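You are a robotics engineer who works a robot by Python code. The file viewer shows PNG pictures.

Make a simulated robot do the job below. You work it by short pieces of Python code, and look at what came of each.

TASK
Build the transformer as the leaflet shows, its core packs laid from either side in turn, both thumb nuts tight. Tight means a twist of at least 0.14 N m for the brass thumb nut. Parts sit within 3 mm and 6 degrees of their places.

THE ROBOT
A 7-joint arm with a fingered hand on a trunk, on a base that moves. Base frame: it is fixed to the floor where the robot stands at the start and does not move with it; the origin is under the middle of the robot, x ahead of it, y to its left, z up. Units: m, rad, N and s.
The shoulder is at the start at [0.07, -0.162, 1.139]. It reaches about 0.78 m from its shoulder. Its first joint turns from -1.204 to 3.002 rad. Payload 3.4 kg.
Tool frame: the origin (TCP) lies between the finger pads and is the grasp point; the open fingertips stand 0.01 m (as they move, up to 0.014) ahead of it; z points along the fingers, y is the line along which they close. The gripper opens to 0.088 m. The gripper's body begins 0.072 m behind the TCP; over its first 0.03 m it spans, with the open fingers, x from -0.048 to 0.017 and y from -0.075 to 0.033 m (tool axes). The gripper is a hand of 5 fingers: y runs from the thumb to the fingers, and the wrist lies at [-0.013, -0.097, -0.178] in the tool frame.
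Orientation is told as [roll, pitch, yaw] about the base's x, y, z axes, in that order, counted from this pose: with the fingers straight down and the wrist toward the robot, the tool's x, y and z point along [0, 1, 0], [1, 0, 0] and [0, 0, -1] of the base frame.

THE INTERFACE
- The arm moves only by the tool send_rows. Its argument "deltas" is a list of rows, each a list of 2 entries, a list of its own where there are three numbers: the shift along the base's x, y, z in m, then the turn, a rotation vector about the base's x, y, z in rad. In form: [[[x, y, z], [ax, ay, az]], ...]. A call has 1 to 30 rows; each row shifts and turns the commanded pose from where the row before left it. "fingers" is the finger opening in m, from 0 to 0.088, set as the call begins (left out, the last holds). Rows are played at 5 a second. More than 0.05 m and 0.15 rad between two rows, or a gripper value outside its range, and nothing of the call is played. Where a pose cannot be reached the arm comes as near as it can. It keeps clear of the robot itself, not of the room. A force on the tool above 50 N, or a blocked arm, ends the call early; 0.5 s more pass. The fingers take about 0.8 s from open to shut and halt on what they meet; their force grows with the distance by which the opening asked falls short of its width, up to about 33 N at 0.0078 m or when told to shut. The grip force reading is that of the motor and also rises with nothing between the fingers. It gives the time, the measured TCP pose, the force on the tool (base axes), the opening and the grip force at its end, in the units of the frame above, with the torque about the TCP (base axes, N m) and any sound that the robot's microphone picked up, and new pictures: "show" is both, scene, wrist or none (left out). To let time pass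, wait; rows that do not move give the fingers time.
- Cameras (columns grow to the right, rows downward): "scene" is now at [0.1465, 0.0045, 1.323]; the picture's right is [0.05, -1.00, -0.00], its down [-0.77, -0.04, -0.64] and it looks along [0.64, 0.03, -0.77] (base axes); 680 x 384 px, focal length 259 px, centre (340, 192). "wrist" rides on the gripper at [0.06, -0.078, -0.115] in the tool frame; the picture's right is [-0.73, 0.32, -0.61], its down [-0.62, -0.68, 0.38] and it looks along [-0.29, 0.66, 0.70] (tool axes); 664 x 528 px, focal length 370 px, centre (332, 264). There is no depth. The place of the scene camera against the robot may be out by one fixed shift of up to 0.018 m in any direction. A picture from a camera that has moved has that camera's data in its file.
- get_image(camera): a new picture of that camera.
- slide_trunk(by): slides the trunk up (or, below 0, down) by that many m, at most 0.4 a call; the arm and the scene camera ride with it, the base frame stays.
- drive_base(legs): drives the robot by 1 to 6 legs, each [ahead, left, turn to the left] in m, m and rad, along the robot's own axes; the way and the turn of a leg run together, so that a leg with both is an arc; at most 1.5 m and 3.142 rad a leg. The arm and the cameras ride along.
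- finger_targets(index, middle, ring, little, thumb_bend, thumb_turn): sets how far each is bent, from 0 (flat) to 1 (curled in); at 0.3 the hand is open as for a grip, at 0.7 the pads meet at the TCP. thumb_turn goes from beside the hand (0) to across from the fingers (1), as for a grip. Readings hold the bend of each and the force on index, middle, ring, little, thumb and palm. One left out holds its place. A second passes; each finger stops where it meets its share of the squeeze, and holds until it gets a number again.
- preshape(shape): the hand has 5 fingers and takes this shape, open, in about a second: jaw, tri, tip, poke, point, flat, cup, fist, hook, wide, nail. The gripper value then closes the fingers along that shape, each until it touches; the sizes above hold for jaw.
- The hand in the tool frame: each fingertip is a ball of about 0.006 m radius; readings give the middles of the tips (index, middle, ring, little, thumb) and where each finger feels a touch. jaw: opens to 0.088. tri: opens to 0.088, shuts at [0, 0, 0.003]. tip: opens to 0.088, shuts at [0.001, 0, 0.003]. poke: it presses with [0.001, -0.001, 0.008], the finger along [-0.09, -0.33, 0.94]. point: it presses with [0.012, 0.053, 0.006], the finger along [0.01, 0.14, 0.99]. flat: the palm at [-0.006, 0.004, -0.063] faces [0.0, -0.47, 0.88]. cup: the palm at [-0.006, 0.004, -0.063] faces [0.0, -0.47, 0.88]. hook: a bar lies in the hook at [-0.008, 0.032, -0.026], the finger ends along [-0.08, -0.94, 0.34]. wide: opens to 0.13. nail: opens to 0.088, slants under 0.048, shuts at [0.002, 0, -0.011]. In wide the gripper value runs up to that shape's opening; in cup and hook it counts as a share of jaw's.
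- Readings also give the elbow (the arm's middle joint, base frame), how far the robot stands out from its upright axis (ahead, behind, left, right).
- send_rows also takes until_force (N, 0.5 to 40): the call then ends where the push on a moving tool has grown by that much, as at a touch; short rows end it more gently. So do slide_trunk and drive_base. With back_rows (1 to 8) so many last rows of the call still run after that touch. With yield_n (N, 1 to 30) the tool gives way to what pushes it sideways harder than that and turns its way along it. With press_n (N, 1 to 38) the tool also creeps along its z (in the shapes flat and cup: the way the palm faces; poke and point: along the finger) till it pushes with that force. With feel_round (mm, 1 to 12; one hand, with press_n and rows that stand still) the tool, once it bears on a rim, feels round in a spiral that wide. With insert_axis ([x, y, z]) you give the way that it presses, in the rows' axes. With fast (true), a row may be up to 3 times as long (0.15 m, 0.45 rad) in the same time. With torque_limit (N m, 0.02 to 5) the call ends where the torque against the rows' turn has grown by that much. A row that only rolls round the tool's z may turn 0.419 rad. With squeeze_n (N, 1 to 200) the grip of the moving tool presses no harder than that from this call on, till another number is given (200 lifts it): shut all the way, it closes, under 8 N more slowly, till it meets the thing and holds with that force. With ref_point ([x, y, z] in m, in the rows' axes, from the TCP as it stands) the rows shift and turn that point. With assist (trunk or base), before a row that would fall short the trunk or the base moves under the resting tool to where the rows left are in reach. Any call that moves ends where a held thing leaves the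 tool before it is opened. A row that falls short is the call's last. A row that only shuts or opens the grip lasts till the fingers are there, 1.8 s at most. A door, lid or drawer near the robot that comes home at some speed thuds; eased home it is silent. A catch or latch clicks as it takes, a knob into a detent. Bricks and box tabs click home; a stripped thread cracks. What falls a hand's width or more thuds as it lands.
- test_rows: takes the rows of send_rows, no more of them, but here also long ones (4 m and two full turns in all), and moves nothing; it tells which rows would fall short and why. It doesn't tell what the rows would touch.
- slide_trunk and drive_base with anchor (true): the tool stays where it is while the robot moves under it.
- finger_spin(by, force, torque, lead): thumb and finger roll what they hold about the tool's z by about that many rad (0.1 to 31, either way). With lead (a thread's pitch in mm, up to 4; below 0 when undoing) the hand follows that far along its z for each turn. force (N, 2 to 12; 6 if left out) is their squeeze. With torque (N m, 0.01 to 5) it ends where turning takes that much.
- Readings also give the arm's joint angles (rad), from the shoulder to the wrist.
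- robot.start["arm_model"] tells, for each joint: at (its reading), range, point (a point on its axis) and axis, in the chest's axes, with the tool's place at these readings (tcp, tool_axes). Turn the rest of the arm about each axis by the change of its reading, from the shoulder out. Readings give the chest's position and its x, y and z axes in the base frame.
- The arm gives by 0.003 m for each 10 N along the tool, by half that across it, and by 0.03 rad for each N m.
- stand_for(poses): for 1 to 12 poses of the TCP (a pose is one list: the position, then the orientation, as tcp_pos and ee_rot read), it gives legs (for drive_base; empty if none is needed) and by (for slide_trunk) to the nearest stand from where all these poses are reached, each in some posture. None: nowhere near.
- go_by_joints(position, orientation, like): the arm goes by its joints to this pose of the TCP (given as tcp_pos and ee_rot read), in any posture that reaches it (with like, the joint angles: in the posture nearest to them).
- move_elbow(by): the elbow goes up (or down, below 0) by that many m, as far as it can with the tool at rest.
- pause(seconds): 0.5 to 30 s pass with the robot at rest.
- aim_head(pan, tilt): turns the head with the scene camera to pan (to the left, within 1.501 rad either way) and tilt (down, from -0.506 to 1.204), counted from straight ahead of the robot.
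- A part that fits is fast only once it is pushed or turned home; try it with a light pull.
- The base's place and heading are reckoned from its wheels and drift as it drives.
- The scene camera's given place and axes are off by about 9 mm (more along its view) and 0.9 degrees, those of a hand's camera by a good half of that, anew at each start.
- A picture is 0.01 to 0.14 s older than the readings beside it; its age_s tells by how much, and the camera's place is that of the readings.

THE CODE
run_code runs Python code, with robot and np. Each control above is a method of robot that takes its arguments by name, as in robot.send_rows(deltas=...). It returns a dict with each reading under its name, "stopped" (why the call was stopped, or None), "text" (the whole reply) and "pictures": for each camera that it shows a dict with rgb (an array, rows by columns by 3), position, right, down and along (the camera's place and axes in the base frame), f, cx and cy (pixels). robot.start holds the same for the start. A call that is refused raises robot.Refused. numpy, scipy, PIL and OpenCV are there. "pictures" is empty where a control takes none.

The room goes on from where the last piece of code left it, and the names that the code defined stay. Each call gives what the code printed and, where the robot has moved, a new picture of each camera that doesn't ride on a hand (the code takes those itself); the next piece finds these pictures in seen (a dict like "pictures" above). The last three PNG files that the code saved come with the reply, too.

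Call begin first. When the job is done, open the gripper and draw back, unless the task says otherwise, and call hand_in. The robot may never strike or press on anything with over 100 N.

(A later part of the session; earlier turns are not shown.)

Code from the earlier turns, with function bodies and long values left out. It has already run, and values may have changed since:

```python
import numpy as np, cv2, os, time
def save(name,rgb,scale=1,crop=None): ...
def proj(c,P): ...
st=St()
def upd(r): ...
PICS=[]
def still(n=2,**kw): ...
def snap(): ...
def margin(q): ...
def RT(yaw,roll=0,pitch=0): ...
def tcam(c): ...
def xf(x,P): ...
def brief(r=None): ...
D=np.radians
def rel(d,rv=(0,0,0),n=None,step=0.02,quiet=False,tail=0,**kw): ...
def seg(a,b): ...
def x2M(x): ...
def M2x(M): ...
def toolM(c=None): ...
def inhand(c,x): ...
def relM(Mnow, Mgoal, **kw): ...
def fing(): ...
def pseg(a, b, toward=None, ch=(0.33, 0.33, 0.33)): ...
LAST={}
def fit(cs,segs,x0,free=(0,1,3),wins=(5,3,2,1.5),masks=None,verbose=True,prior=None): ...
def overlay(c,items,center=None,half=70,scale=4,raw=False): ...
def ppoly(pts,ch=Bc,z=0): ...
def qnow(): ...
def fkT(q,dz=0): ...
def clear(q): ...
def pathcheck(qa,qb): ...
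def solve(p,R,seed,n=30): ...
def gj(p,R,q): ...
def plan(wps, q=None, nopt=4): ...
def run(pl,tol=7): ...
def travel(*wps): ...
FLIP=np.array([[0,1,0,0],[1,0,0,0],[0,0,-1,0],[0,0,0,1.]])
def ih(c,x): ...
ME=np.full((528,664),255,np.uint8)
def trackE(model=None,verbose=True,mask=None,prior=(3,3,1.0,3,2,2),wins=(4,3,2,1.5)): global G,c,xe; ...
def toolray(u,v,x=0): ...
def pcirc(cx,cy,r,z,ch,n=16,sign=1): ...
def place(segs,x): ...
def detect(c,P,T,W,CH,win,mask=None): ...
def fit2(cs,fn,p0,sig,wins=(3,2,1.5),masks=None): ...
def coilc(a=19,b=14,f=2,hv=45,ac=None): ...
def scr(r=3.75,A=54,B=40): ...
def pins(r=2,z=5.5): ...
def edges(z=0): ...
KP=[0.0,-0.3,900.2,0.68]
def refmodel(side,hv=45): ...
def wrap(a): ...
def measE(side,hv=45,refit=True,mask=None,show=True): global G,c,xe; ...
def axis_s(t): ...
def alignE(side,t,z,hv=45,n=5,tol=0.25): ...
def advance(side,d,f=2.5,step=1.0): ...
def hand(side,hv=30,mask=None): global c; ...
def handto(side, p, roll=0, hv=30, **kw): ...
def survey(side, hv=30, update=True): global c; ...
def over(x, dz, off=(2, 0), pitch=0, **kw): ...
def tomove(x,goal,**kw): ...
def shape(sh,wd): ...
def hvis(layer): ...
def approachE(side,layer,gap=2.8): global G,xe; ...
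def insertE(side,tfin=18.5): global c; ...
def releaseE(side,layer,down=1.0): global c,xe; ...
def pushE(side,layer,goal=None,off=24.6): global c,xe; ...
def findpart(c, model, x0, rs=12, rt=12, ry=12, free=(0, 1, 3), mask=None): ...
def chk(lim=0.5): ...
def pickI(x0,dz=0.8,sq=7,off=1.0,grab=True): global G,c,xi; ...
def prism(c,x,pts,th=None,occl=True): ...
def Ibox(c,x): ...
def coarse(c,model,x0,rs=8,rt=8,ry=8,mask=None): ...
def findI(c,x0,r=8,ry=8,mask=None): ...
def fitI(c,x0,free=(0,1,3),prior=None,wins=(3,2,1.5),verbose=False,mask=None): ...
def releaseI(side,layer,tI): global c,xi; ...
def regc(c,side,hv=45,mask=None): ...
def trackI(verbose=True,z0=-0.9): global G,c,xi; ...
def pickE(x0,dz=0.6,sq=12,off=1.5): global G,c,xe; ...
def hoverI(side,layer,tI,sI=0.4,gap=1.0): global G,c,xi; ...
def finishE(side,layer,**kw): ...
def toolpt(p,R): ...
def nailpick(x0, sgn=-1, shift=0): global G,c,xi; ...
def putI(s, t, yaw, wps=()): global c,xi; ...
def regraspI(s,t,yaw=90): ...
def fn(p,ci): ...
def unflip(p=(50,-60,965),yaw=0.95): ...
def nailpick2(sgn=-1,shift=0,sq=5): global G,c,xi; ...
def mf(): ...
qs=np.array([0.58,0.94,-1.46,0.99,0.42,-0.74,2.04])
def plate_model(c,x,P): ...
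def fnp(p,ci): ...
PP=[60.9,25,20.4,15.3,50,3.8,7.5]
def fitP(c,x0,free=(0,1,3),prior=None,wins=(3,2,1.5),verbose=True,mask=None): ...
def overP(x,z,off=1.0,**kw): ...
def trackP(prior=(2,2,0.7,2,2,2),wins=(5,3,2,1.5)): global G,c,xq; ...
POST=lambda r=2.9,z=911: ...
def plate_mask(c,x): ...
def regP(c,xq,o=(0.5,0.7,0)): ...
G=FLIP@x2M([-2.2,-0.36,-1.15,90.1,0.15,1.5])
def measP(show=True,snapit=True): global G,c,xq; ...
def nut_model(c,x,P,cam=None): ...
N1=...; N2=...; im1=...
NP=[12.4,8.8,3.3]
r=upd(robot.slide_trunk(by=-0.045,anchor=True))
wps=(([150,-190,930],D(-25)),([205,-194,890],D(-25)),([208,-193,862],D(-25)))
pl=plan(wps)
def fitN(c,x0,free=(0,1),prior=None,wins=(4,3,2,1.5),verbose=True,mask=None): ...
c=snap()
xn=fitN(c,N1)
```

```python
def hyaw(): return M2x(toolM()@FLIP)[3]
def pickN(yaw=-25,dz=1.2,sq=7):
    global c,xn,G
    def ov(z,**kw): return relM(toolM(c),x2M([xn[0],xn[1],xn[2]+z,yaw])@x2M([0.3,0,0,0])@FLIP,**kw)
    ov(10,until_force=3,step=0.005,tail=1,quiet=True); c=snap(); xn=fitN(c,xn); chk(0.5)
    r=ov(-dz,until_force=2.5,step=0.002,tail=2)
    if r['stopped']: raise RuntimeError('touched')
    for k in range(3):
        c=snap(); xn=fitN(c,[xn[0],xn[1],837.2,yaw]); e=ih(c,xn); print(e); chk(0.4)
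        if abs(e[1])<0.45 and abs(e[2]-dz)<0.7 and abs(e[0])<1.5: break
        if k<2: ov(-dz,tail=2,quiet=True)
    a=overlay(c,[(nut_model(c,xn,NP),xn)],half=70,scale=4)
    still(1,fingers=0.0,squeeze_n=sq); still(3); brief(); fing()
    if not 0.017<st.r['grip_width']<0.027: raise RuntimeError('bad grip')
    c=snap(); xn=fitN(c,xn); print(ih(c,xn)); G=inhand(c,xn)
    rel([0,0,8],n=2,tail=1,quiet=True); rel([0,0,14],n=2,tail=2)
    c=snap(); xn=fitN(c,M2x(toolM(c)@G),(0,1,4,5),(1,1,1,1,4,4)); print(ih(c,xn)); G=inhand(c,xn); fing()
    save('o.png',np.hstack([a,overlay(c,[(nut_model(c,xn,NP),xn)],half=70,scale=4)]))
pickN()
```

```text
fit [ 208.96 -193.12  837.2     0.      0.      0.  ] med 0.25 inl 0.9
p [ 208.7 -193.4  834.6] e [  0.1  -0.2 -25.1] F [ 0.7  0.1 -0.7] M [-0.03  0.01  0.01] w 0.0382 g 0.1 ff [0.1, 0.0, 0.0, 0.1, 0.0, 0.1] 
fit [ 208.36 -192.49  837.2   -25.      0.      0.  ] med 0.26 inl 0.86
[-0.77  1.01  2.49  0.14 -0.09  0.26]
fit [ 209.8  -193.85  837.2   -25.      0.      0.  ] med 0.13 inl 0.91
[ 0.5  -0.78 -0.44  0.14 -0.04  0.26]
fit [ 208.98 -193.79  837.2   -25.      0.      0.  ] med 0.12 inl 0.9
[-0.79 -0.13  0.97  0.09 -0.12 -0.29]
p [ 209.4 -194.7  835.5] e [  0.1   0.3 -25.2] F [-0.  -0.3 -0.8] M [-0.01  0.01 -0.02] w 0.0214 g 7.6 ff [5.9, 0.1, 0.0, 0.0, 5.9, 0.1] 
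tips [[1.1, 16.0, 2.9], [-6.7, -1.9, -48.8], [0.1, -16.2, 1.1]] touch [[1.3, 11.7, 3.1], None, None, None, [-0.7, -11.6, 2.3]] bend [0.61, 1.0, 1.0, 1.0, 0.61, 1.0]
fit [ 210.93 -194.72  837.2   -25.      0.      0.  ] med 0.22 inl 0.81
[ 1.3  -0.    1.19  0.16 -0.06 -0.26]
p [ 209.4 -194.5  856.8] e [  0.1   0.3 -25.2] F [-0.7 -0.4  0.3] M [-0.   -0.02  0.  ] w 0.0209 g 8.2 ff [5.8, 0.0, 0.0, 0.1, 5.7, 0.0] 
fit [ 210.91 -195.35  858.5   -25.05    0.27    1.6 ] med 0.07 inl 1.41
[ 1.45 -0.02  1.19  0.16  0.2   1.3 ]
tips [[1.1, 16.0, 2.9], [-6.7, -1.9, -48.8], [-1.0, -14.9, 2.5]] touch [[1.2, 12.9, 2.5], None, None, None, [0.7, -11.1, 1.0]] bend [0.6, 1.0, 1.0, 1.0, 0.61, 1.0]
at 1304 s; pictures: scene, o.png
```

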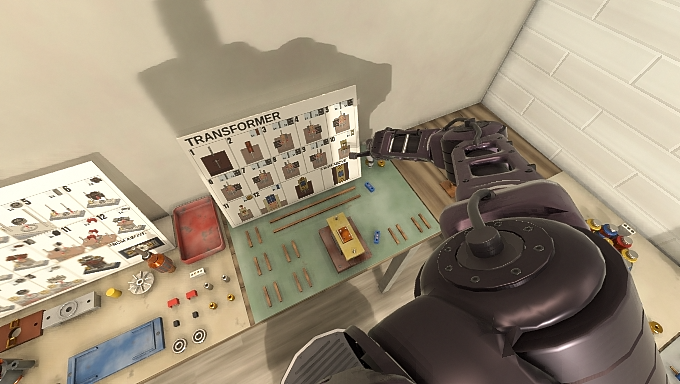

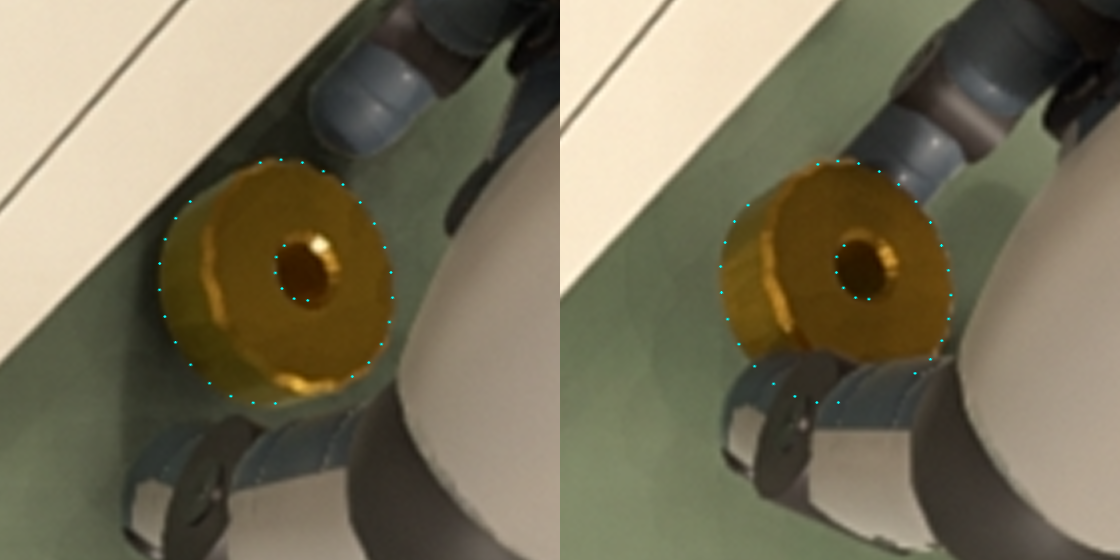

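```python
XP=np.array([0.16,0.23,897.3,0.09,0,0])
YN=20
wps=(([190,-198,900],D(-25)),([130,-170,945],D(-20)),([60,-60,955],0),([52,-14,945],D(YN)))
pl=plan(wps)
for a,q,ok,e in pl:
    if e or not ok: print(a.round(1),q.round(2),ok,np.round(clear(q)))
run(pl); still()
def blobmask(c,m,x,pts,dil=5):
    T=tcam(c); hull=cv2.convexHull(proj(T,xf(np.r_[x,[0]*(6-len(x))],np.array(pts,float))).astype(np.int32))
    occ=np.zeros_like(m); cv2.fillConvexPoly(occ,hull,255); occ=cv2.dilate(occ,np.ones((dil,dil),np.uint8)); m=m.copy(); m[occ>0]=0; return m
NUTP=[(12.5*np.cos(a),12.5*np.sin(a),z) for a in np.arange(16)*np.pi/8 for z in(0,-10)]
def regF(c,occ=(),o=(0.5,0.8,0),verbose=True,withpins=True):
    c.pop('T',None); m=ME.copy()
    for x_,pts in occ: m=blobmask(c,m,x_,pts)
    Lh,Wh=PP[:2]; T=tcam(c)
    mp=blobmask(c,m,XP,[(sx*Lh,sy*Wh,z) for sx in(-1,1) for sy in(-1,1) for z in(0,-7)],7)
    mp=blobmask(c,mp,[0,0,0,0],[(sx*30,sy*25,z) for sx in(-1,1) for sy in(-1,1) for z in(849,890)],7)
    mod=[]
    for a in(-1,1):
        for b in(-1,1):
            u,v=proj(T,np.array([a*54,b*40,849.5])/1000)
            if 8<u<656 and 8<v<520 and mp[int(v),int(u)]>0: mod+=pcirc(a*54,b*40,3.35,849.5,(-0.5,0,1.5),12)*2
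    if withpins: mod+=place(pins(2.1,5.1),KP)
    mod+=place(ppoly([(-Lh,-Wh),(Lh,-Wh),(Lh,Wh),(-Lh,Wh)],(1,0.5,-0.5)),XP)
    x=fit([c],mod,list(o)+[0],free=(0,1,2,3),wins=(5,4,2.5,1.5),verbose=False,masks=[m],prior=(1.5,1.5,0.6,0.25,1,1))
    Mi=np.linalg.inv(x2M(x)); A=Mi[:3,:3]
    T['position']=A@T['position']+Mi[:3,3]/1000
    for k in('right','down','along'): T[k]=A@T[k]
    c['reg']=x; c['TM']=Mi@toolM(c)
    if verbose: print('reg',x[:4].round(2),round(LAST['med'],2),round(LAST['inl'],2),end=' ')
    return mod
c=snap(); xn=fitN(c,M2x(toolM(c)@G),(0,1,4,5),(1,1,1,1,4,4)); print(ih(c,xn)); G=inhand(c,xn)
mod=regF(c,[(xn,NUTP)]); xn=M2x(c['TM']@G); print(xn.round(2))
xpost=fit([c],pcirc(0,0,2.2,0,(0.33,0.33,0.33),12),[50,0,911,0],free=(0,1),wins=(3,2,1.5))
save('o.png',overlay(c,[(nut_model(c,xn,NP),xn),(mod,[0,0,0,0]),(pcirc(0,0,2.2,0,(0.33,0.33,0.33),12),xpost)],center=(200,370),half=(190,150),scale=3))
```

```text
[ 190.  -198.   900.    -0.4    0. ] [ 0.69  1.18 -1.36  1.27  0.56 -0.59  1.45] True [ 40. 886.]
[ 130.  -170.   945.    -0.3    0. ] [ 0.68  1.41 -1.4   1.72  0.4  -0.71  1.63] True [ 42. 931.]
[ 60. -60. 955.   0.   0.] [ 0.56  1.43 -1.39  2.12  0.14 -0.85  1.63] True [ 91. 941.]
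[ 52.  -14.  945.    0.3   0. ] [ 0.54  1.37 -1.37  2.1   0.15 -0.68  1.33] True [100. 931.]
p [ 51.6 -13.7 944.5] e [ 0.4  0.1 19.8] F [ 0.2 -0.   0.3] M [-0.01  0.   -0.03] w 0.0221 g 7.7 ff [5.9, 0.0, 0.1, 0.0, 5.9, 0.0] 
[ 0.518  1.365 -1.346  2.101  0.162 -0.675  1.326]
fit [ 52.42 -12.97 946.44  19.95   0.07   1.43] med 0.09 inl 1.4
[ 0.89  0.09  1.18  0.16 -0.37  1.32]
reg [ 1.27 -0.24  0.03  0.17] 0.19 0.68 [ 51.12 -12.88 946.41  19.78   0.07   1.43]
fit [ 49.92   0.22 911.     0.     0.     0.  ] med 0.4 inl 0.67
at 1309 s; pictures: scene, o.png
```

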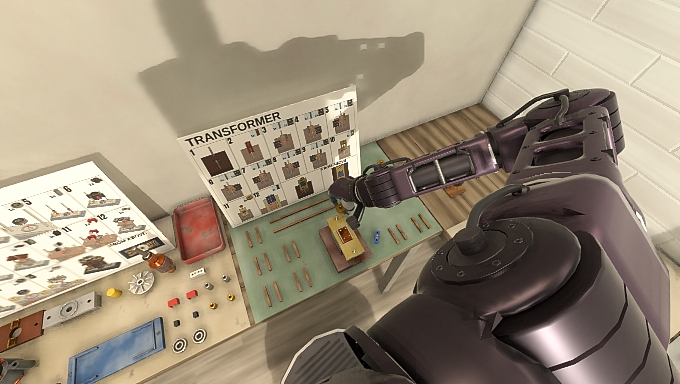

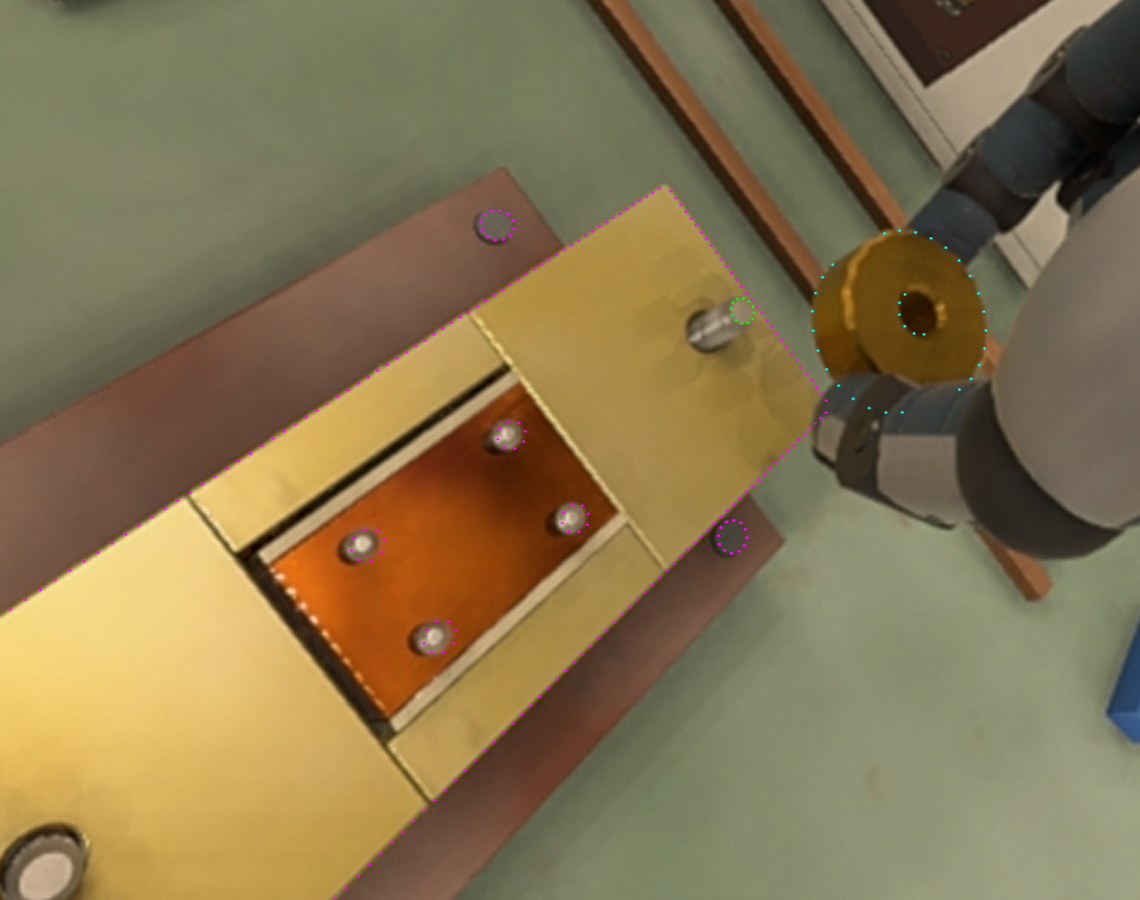

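```python
def measN(held=True,show=True,tilt=True):
    global c,xn,G
    c=snap(); x=fitN(c,M2x(toolM(c)@G),(0,1,4,5) if tilt else (0,1),(1,1,1,1,3,3),verbose=False); inl=LAST['inl']; e=ih(c,x); G=inhand(c,x)
    mod=regF(c,[(x,NUTP)],withpins=False); xn=M2x(c['TM']@G); bot=(x2M(xn)@[0,0,-13,1])[:3]
    print('in hand',e,round(inl,2),'abs',xn.round(2),'bottom',bot.round(2),st.r['grip_width'])
    if show: save('o.png',overlay(c,[(nut_model(c,xn,NP),xn),(mod,[0,0,0,0])],center=(270,330),half=(130,110),scale=4))
    return bot
PT=np.array([50,0.1])
r=rel([PT[0]-xn[0],PT[1]-xn[1],0],tail=1,quiet=True); r=rel([0,0,929-xn[2]],n=5,until_force=2,tail=2)
for k in range(5):
    bot=measN(); d=PT-(bot[:2]+xn[:2])/2
    if np.abs(d).max()<0.3 and abs(xn[2]-926.5)<0.8: break
    r=rel([d[0]*0.8,d[1]*0.8,(926.5-xn[2])*0.8],n=1,tail=3,quiet=True)
```

```text
p [ 51.1  -1.1 925.8] e [ 0.4  0.1 19.8] F [ 0.2  0.1 -0.5] M [ 0.02 -0.03 -0.05] w 0.0222 g 6.5 ff [5.9, 0.0, 0.0, 0.0, 5.9, 0.1] 
reg [ 1.24  0.03 -1.01  0.31] 0.17 0.57 in hand [ 0.84  0.09  1.18  0.16 -0.57  0.67] 1.28 abs [ 50.3   -0.94 928.51  19.6   -0.19   0.73] bottom [ 50.16  -1.04 915.51] 0.0222
reg [ 1.44  0.08 -0.05  0.31] 0.15 0.56 in hand [ 0.79  0.09  1.18  0.17 -0.61  0.44] 1.36 abs [ 50.12  -0.15 927.3   19.65  -0.18   0.52] bottom [ 50.03  -0.23 914.3 ] 0.0222
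at 1313 s; pictures: scene, o.png
```

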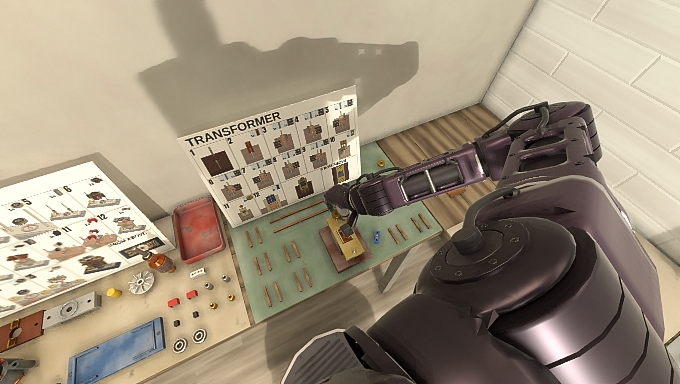

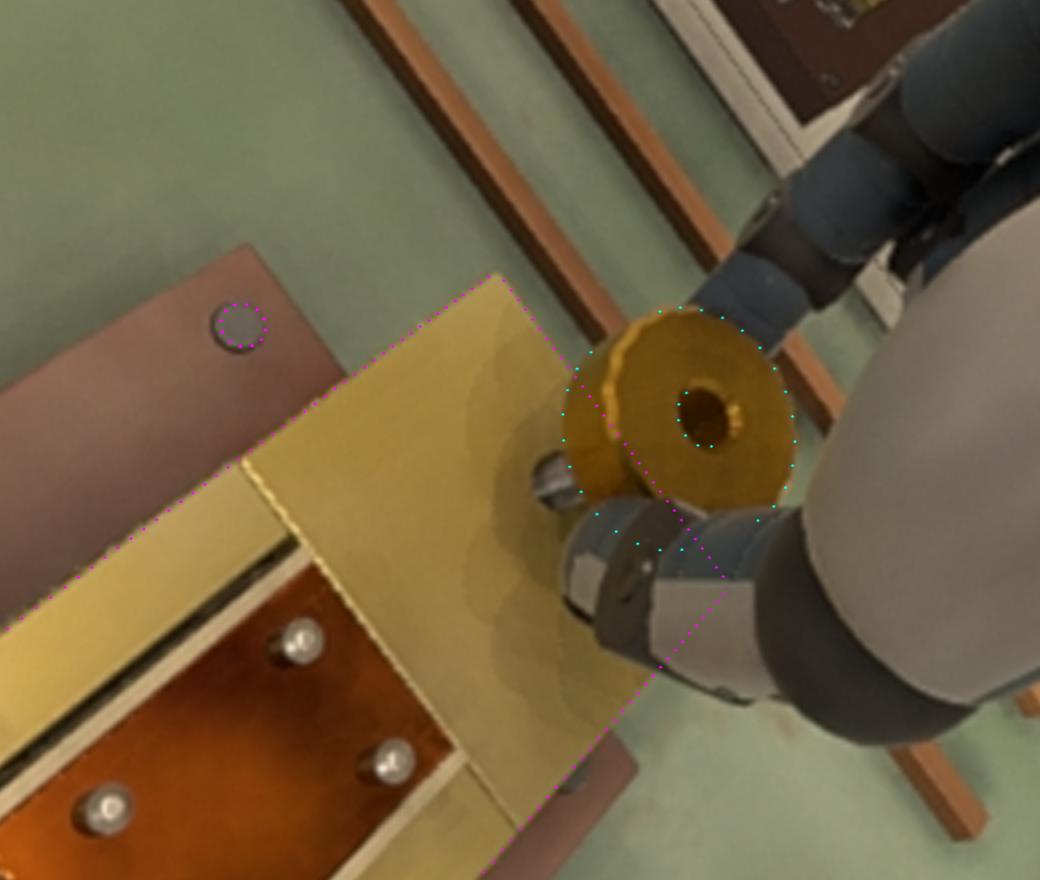

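```python
for k in range(7):
    r=rel([0,0.05,-1.3],n=2,tail=4,until_force=3,quiet=True); print(r['stopped'],mf().round(2) if 'mean force' in r else '',r.get('sound'))
    bot=measN()
    if r['stopped'] or mf()[2]>1.0: break
print(r['text'])
```

```text
None [ 0.08  0.12 -0.39] None
reg [ 0.75 -0.69 -0.01  0.4 ] 0.19 0.55 in hand [ 0.73  0.08  1.18  0.16 -0.57  0.57] 1.38 abs [ 50.4    0.29 925.57  19.59  -0.17   0.65] bottom [ 50.28   0.2  912.57] 0.0222
None [-0.18  0.09 -0.6 ] None
reg [1.44 0.51 0.21 0.35] 0.18 0.53 in hand [ 0.74  0.07  1.18  0.16 -0.34  0.89] 1.36 abs [ 50.64   0.42 924.63  19.55   0.06   0.95] bottom [ 50.43   0.37 911.63] 0.0222
None [ 0.07  0.03 -0.73] None
reg [ 0.39 -0.06 -0.41  0.41] 0.17 0.54 in hand [ 0.76  0.08  1.18  0.16 -0.33  1.21] 1.43 abs [ 51.31   0.29 922.94  19.57   0.07   1.27] bottom [ 51.03   0.21 909.95] 0.0222
None [-0.05 -0.27 -0.67] None
reg [ 0.62 -0.05  0.09  0.38] 0.17 0.53 in hand [ 0.84  0.07  1.18  0.16 -0.32  1.39] 1.45 abs [ 50.83   0.01 921.7   19.58   0.08   1.52] bottom [ 50.5   -0.09 908.71] 0.0222
None [ 0.11 -0.24 -0.56] None
reg [ 0.68 -0.58  0.34  0.43] 0.21 0.54 in hand [ 0.79  0.09  1.18  0.16 -0.39  1.12] 1.45 abs [ 50.44   0.51 920.19  19.56   0.02   1.22] bottom [ 50.18   0.42 907.19] 0.0222
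None [-0.1  -0.08 -0.43] None
reg [1.07 0.19 0.68 0.36] 0.18 0.54 in hand [ 0.76  0.07  1.18  0.16 -0.35  0.9 ] 1.4 abs [ 51.26   0.43 918.71  19.57   0.05   1.03] bottom [ 51.04   0.36 905.71] 0.0222
None [ 0.12 -0.22 -0.2 ] None
reg [ 1.   -0.63 -0.14  0.44] 0.18 0.53 in hand [ 0.72  0.03  1.18  0.16 -0.97  0.73] 1.47 abs [ 50.84   0.52 916.96  19.55  -0.55   0.83] bottom [ 50.7    0.34 903.96] 0.0222
time: 1322.7
tcp_pos: [0.4791, 0.1115, 0.9154]
ee_rot: [0.007, 0.002, 0.492]
wrist_force: [-0.4, -0.2, 0.3]
mean force: [0.15, -0.2, -0.2]
moment: [-0.01, 0.04, -0.02]
grip_width: 0.0222
grasp_force: 7.3
shape: tip
bend: [0.61, 1.0, 1.0, 1.0, 0.6, 1.0]
finger forces: [6.0, 0.0, 0.0, 0.0, 5.9, 0.1]
fingertips: [[0.0002, 0.0166, 0.0032], [-0.0067, -0.0019, -0.0488], [-0.0212, -0.0039, -0.0542], [-0.0309, -0.0051, -0.0585], [-0.0004, -0.0161, 0.0022]]
touch: [[0.0012, 0.0126, 0.0031], -, -, -, [-0.0004, -0.0124, 0.0021]]
joint angles: [0.471, 1.272, -1.339, 2.026, 0.087, -0.688, 1.363]
elbow: [0.3241, -0.1425, 1.2524]
joints allow a turn about the tool's z of: [0.698, -0.524]
trunk travel left (down, up): [-0.837, 0.103]
robot x, y, heading: [0.0327, 0.2215, 0.392]
stands out: [0.404, 0.261, 0.261, 0.519]
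chest position: [0.0369, 0.2211, 1.3514]
chest axes: [[0.9243, 0.3818, -0.0001], [-0.3818, 0.9243, 0.0023], [0.0009, -0.0021, 1.0]]
head pan, tilt: [-0.7, 1.002]
at 1323 s; pictures: scene, o.png
```

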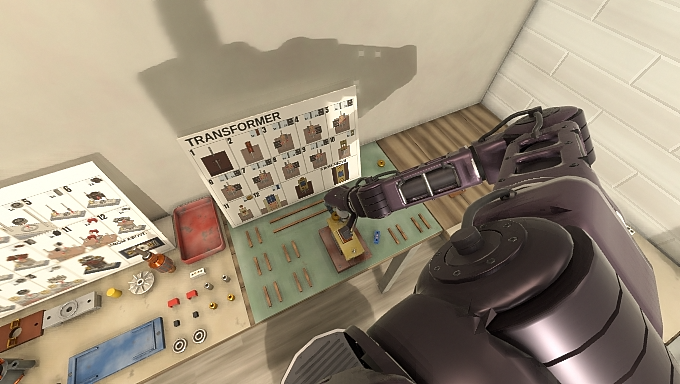

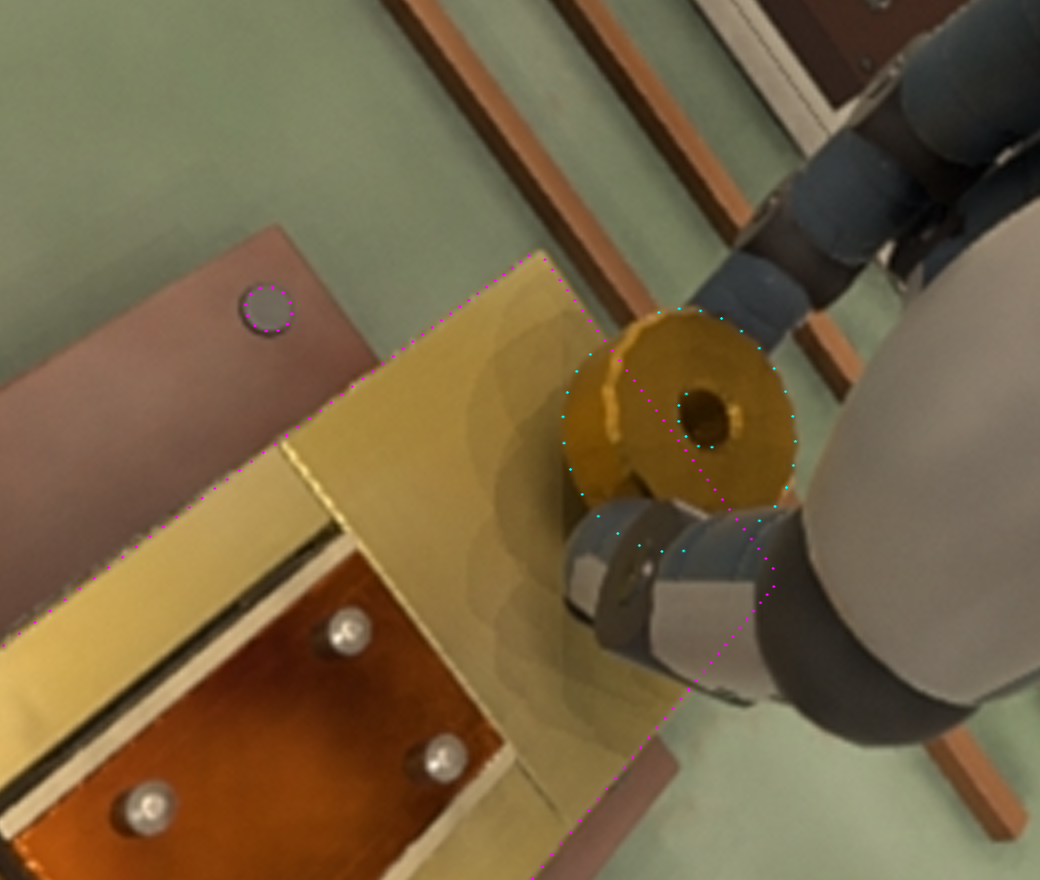

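```python
for k in range(6):
    d=PT-bot[:2]; d=np.where(np.abs(d)>0.35,d*0.5,0)
    r=rel([d[0],d[1],-1.1],n=2,tail=4,until_force=3,quiet=True); print(r['stopped'],mf().round(2) if 'mean force' in r else '',r.get('sound'))
    bot=measN()
    if r['stopped'] or mf()[2]>0.7: break
print(r['text'])
```

```text
None [ 0.67 -0.29 -0.24] None
reg [ 0.96 -0.6  -0.14  0.45] 0.17 0.53 in hand [ 0.79  0.09  1.18  0.17 -0.98  0.15] 1.4 abs [ 50.44   0.13 916.51  19.55  -0.56   0.25] bottom [ 50.43  -0.01 903.51] 0.0222
None [0.96 0.22 0.73] None
reg [ 0.07 -0.64 -0.46  0.43] 0.2 0.51 in hand [ 1.24 -0.23  1.19  0.18 -0.56 -0.82] 1.4 abs [ 50.98  -0.14 915.15  19.54  -0.14  -0.76] bottom [ 51.15  -0.11 902.15] 0.0226
time: 1325.5
tcp_pos: [0.4768, 0.111, 0.9141]
ee_rot: [0.007, 0.0, 0.492]
wrist_force: [1.4, 0.9, 1.1]
mean force: [0.92, 0.36, 0.73]
moment: [0.03, -0.02, 0.03]
grip_width: 0.0226
grasp_force: 7.2
shape: tip
bend: [0.61, 1.0, 1.0, 1.0, 0.6, 1.0]
finger forces: [6.9, 0.0, 0.1, 0.0, 5.5, 0.1]
fingertips: [[0.0002, 0.0166, 0.0032], [-0.0067, -0.0019, -0.0488], [-0.0212, -0.0039, -0.0542], [-0.0309, -0.0051, -0.0585], [-0.0004, -0.0161, 0.0022]]
touch: [[0.0016, 0.0121, 0.0025], -, -, -, [0.0, -0.011, 0.0026]]
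joint angles: [0.464, 1.271, -1.339, 2.021, 0.079, -0.684, 1.368]
elbow: [0.3256, -0.1427, 1.2511]
joints allow a turn about the tool's z of: [0.698, -0.524]
trunk travel left (down, up): [-0.837, 0.103]
robot x, y, heading: [0.0328, 0.2215, 0.392]
stands out: [0.404, 0.261, 0.261, 0.519]
chest position: [0.0371, 0.2214, 1.3514]
chest axes: [[0.9242, 0.3818, -0.0003], [-0.3818, 0.9242, 0.0022], [0.0011, -0.0019, 1.0]]
head pan, tilt: [-0.7, 1.002]
at 1326 s; pictures: scene, o.png
```

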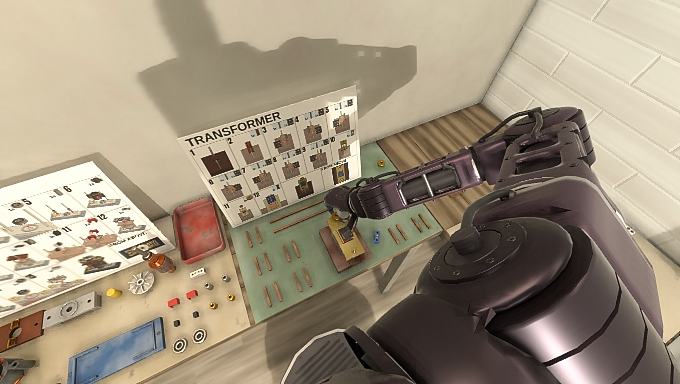

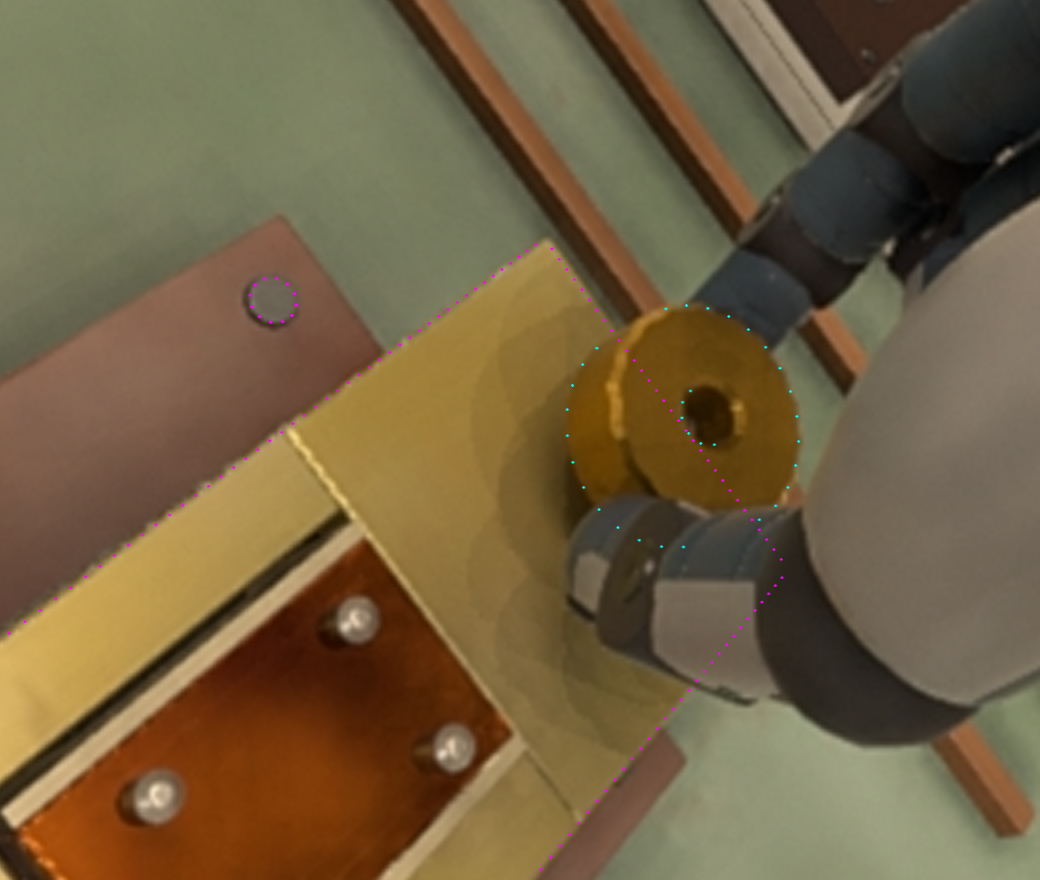

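```python
rel([0.5,0.1,0],n=1,tail=4,quiet=True); print(mf()); bot=measN(); c0=c
r=upd(robot.finger_spin(by=6.28,lead=1.0,force=6,torque=0.05)); print(r['text'])
def measfree(post,zg,show=True):
    global c,xn
    c=snap(); mod=regF(c,[([post[0],post[1],zg,0],NUTP)],withpins=False)
    x0=np.array([post[0],post[1],zg,0,0,0.]); xn=fitN(c,x0,(0,1,2),(0.15,0.15,5,1,1,1),wins=(5,4,3,2,1.5),verbose=False)
    print('nut',xn[:3].round(2),round(LAST['inl'],2),'hand',M2x(c['TM']@FLIP).round(2))
    if show: save('o.png',overlay(c,[(nut_model(c,xn,NP),xn),(mod,[0,0,0,0])],center=(270,330),half=(130,110),scale=4))
    return xn
measfree(PT,915)
```

```text
[ 0.8208 -0.192   0.97  ]
reg [ 0.31 -0.6  -0.4   0.34] 0.25 0.51 in hand [ 1.23 -0.45  1.19  0.18  0.04 -1.14] 1.38 abs [ 50.85  -0.1  915.09  19.56   0.45  -1.08] bottom [ 51.04   0.07 902.1 ] 0.0226
time: 1347.1
tcp_pos: [0.4781, 0.1118, 0.913]
ee_rot: [-0.002, 0.0, 0.491]
wrist_force: [-0.3, -1.1, 0.0]
moment: [0.03, -0.01, -0.04]
grip_width: 0.0258
grasp_force: 0.0
shape: tip
bend: [0.58, 0.96, 0.97, 0.98, 0.61, 1.0]
finger forces: [0.0, 0.0, 0.0, 0.1, 0.0, 0.0]
fingertips: [[0.0063, 0.019, 0.0029], [-0.0074, -0.0016, -0.0438], [-0.0213, -0.0049, -0.0495], [-0.0304, -0.0059, -0.0549], [-0.007, -0.0178, 0.0017]]
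joint angles: [0.466, 1.264, -1.339, 2.021, 0.075, -0.698, 1.363]
elbow: [0.3269, -0.141, 1.2471]
trunk travel left (down, up): [-0.837, 0.103]
robot x, y, heading: [0.0327, 0.2215, 0.392]
stands out: [0.407, 0.261, 0.261, 0.518]
chest position: [0.0368, 0.2212, 1.3514]
chest axes: [[0.9243, 0.3818, -0.0001], [-0.3818, 0.9243, 0.0022], [0.0009, -0.002, 1.0]]
head pan, tilt: [-0.7, 1.002]
fingers rolled: 6.353
strokes: 10
reg [ 0.88 -0.03 -0.42  0.45] 0.19 0.52 nut [ 49.98  -0.01 914.98] 1.34 hand [ 49.83  -0.39 912.91  19.33  -0.16   0.06]
at 1347 s; pictures: scene, o.png
```

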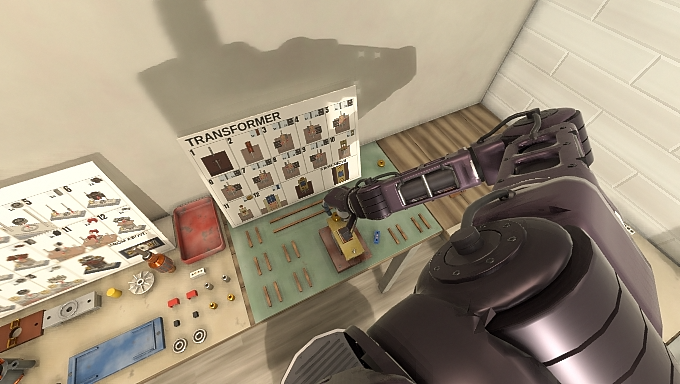

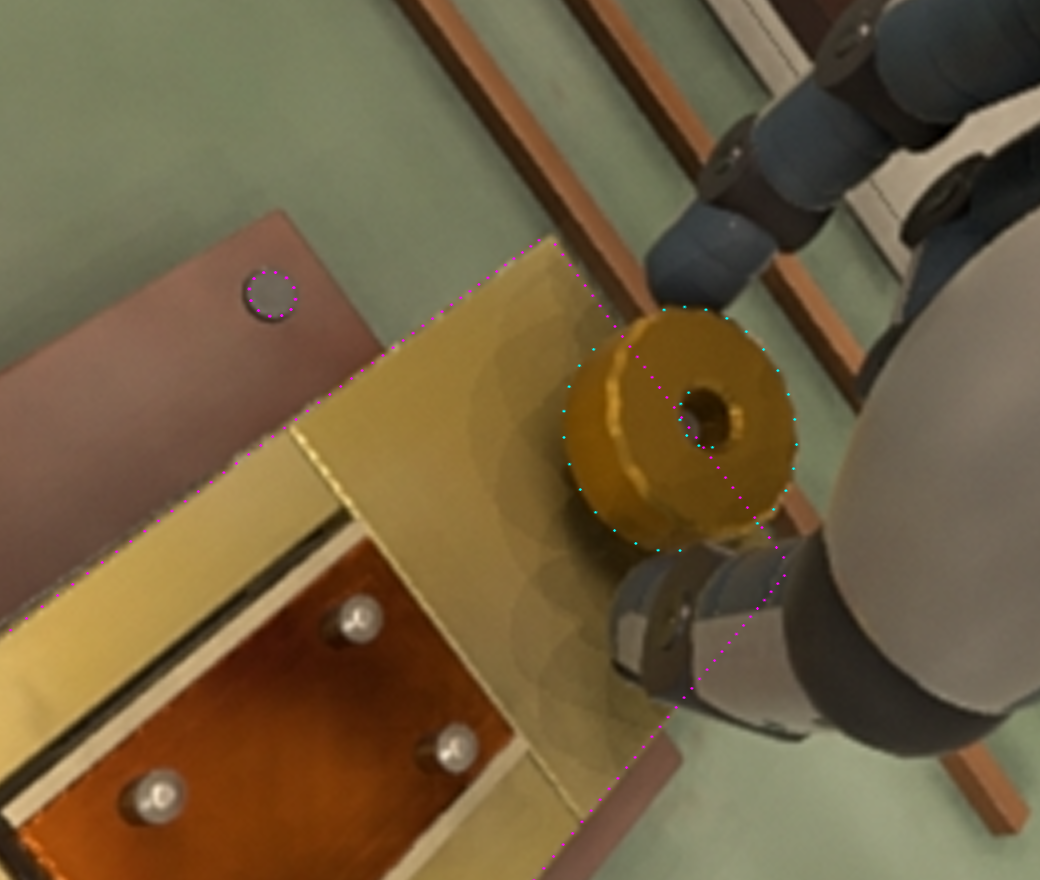

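```python
print(fitN(c0,[50,0.1,916,0],(0,1,2),(0.15,0.15,5,1,1,1),wins=(5,4,3,2,1.5),verbose=False))
r=upd(robot.finger_spin(by=12.56,lead=1.0,force=6,torque=0.05)); print(r['stopped'],{k:r[k] for k in r if k not in ('text','pictures') and (k not in PICS[-2]['r'] or k in('fingers rolled','strokes'))})
measfree(PT,913)
```

```text
[ 50.0066   0.0929 916.2982   0.       0.       0.    ]
the twist at the wrist rose to the torque asked for {'fingers rolled': 12.392, 'strokes': 19}
reg [0.57 0.08 0.25 0.46] 0.15 0.51 nut [ 50.     0.06 912.37] 1.41 hand [ 49.38  -0.57 911.51  19.44  -0.1    0.02]
at 1387 s; pictures: scene, o.png
```

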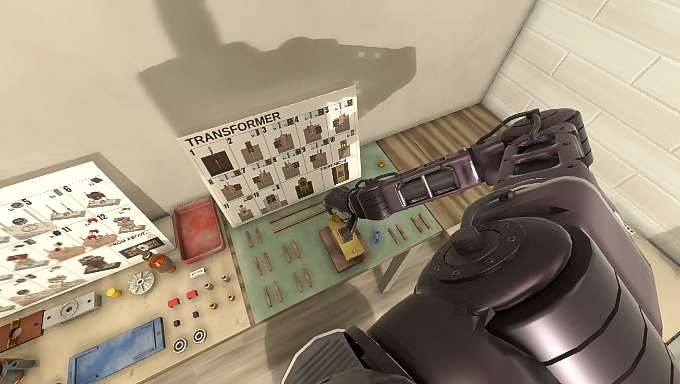

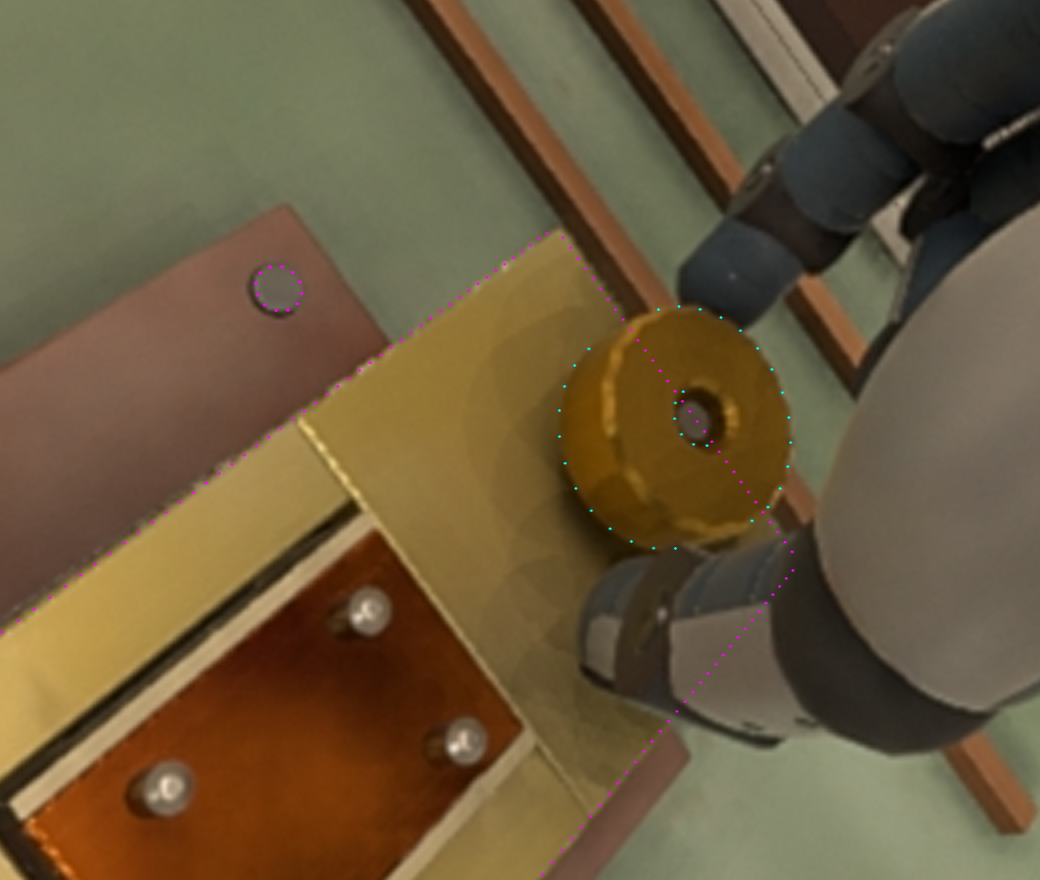

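```python
still(4,fingers=0.038); fing()
rel([0,0,35],n=7,until_force=3)
wps=(([60,-60,955],0),([150,-200,930],D(-25)),([200,-239,890],D(-25)),([202.6,-239.7,862],D(-25)))
pl=plan(wps)
for a,q,ok,e in pl:
    if e or not ok: print(a.round(1),q.round(2),ok,np.round(clear(q)))
run(pl)
still(); c=snap(); xn=fitN(c,N2); save('o.png',overlay(c,[(nut_model(c,xn,NP),xn)],half=110,scale=4)); fing()
```

```text
tips [[0.1, 24.6, 3.4], [-6.9, -2.7, -40.6], [0.5, -25.3, 3.1]] touch [] bend [0.52, 0.93, 0.95, 0.96, 0.54, 1.0]
p [ 51.5  -0.6 946.3] e [-0.1 -0.1 19.9] F [ 0.3  0.6 -0.8] M [-0.   -0.01  0.02] w 0.0331 g 0.0 ff [0.1, 0.0, 0.0, 0.0, 0.0, 0.0] 
[ 60. -60. 955.   0.   0.] [ 0.45  1.42 -1.27  2.12  0.15 -0.85  1.61] True [ 91. 941.]
[ 150.  -200.   930.    -0.4    0. ] [ 0.64  1.35 -1.35  1.54  0.47 -0.66  1.59] True [ 53. 916.]
[ 200.  -239.   890.    -0.4    0. ] [ 0.69  1.13 -1.35  1.03  0.75 -0.44  1.21] True [ 49. 876.]
[ 202.6 -239.7  862.    -0.4    0. ] [ 0.68  1.03 -1.38  0.86  0.81 -0.35  1.16] True [ 46. 848.]
p [ 202.4 -240.   861.1] e [  0.1   0.1 -25. ] F [-0.4 -0.5 -0.1] M [-0.03  0.   -0.02] w 0.0331 g 0.1 ff [0.1, 0.0, 0.1, 0.1, 0.1, 0.0] 
[ 0.66   1.028 -1.332  0.853  0.812 -0.361  1.119]
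fit [ 201.95 -239.79  837.2     0.      0.      0.  ] med 0.16 inl 0.84
tips [[0.1, 24.6, 3.4], [-6.9, -2.7, -40.6], [0.5, -25.3, 3.1]] touch [] bend [0.52, 0.93, 0.95, 0.96, 0.54, 1.0]
at 1401 s; pictures: scene, o.png
```

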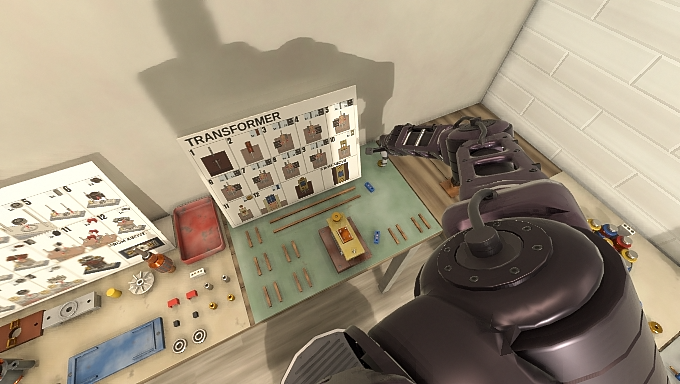

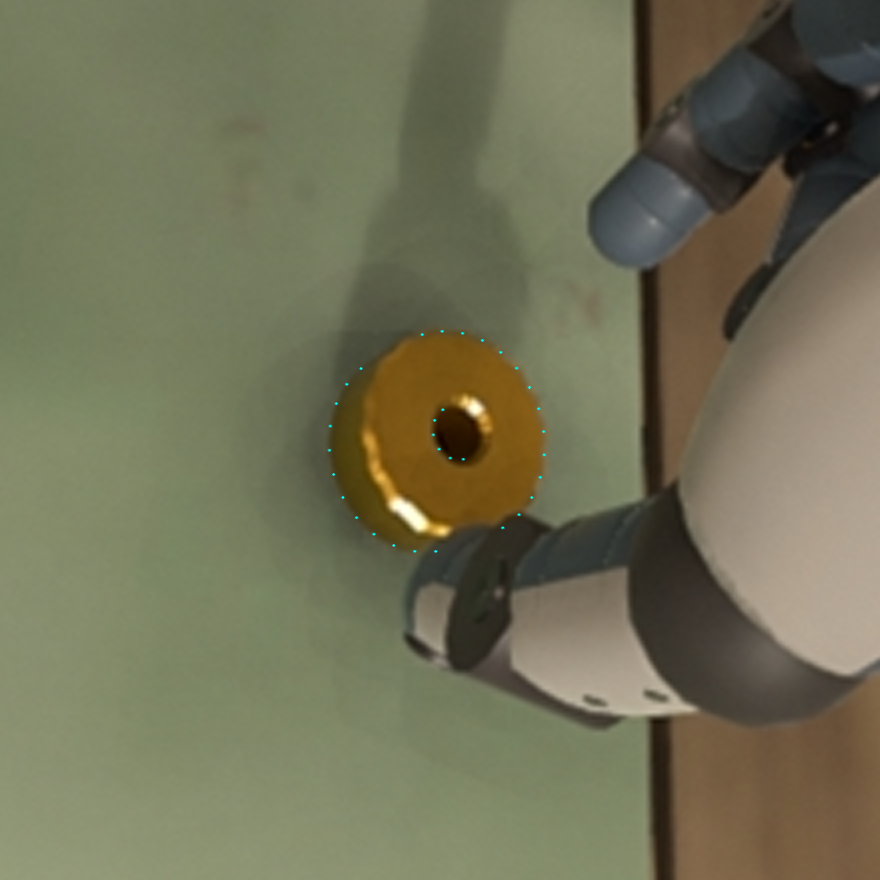

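```python
pickN(dz=0.8)
```

```text
fit [ 202.36 -240.25  837.2     0.      0.      0.  ] med 0.13 inl 0.91
p [ 201.4 -240.3  836.2] e [  0.1   0.1 -25. ] F [ 0.5 -0.1 -0.2] M [-0.01  0.03 -0.01] w 0.0331 g 0.0 ff [0.0, 0.1, 0.0, 0.0, 0.1, 0.1] 
fit [ 202.53 -239.76  837.2   -25.      0.      0.  ] med 0.14 inl 0.88
[ 0.54  0.69  1.33 -0.01 -0.13 -0.1 ]
fit [ 202.49 -239.34  837.2   -25.      0.      0.  ] med 0.23 inl 0.86
[-2.01  0.31  2.2  -0.05 -0.1  -0.1 ]
fit [ 203.82 -240.08  837.2   -25.      0.      0.  ] med 0.17 inl 0.86
[ 1.21 -0.05 -1.15 -0.06  0.46  0.34]
p [ 202.6 -239.5  838.4] e [ -0.3  -0.2 -24.8] F [ 0.4  0.1 -0.9] M [-0.01  0.04 -0.01] w 0.0202 g 7.0 ff [6.5, 0.0, 0.0, 0.0, 6.6, 0.1] 
tips [[0.7, 15.1, 2.9], [-6.8, -3.3, -48.0], [-0.1, -16.8, 1.7]] touch [[0.8, 11.9, 2.8], None, None, None, [-0.3, -12.7, 2.1]] bend [0.61, 1.0, 1.0, 1.0, 0.6, 1.0]
fit [ 203.38 -239.36  837.2   -25.      0.      0.  ] med 0.24 inl 0.69
[ 0.43  0.08 -0.98 -0.19  0.39  0.28]
p [ 201.9 -238.3  859.5] e [ -0.3  -0.4 -24.9] F [-0.9  0.8  0.4] M [-0.05 -0.02  0.04] w 0.0191 g 7.1 ff [6.2, 0.1, 0.1, 0.0, 6.2, 0.1] 
fit [ 202.28 -237.9   858.63  -25.12   -0.4     0.42] med 0.15 inl 1.4
[ 0.1   0.55 -0.97 -0.18 -0.02  0.82]
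tips [[0.7, 15.1, 2.9], [-7.5, -2.1, -49.8], [1.3, -17.0, 2.9]] touch [[0.8, 10.9, 3.5], None, None, None, [-0.3, -12.6, 2.9]] bend [0.61, 1.0, 1.0, 1.0, 0.61, 1.0]
at 1410 s; pictures: scene, o.png
```

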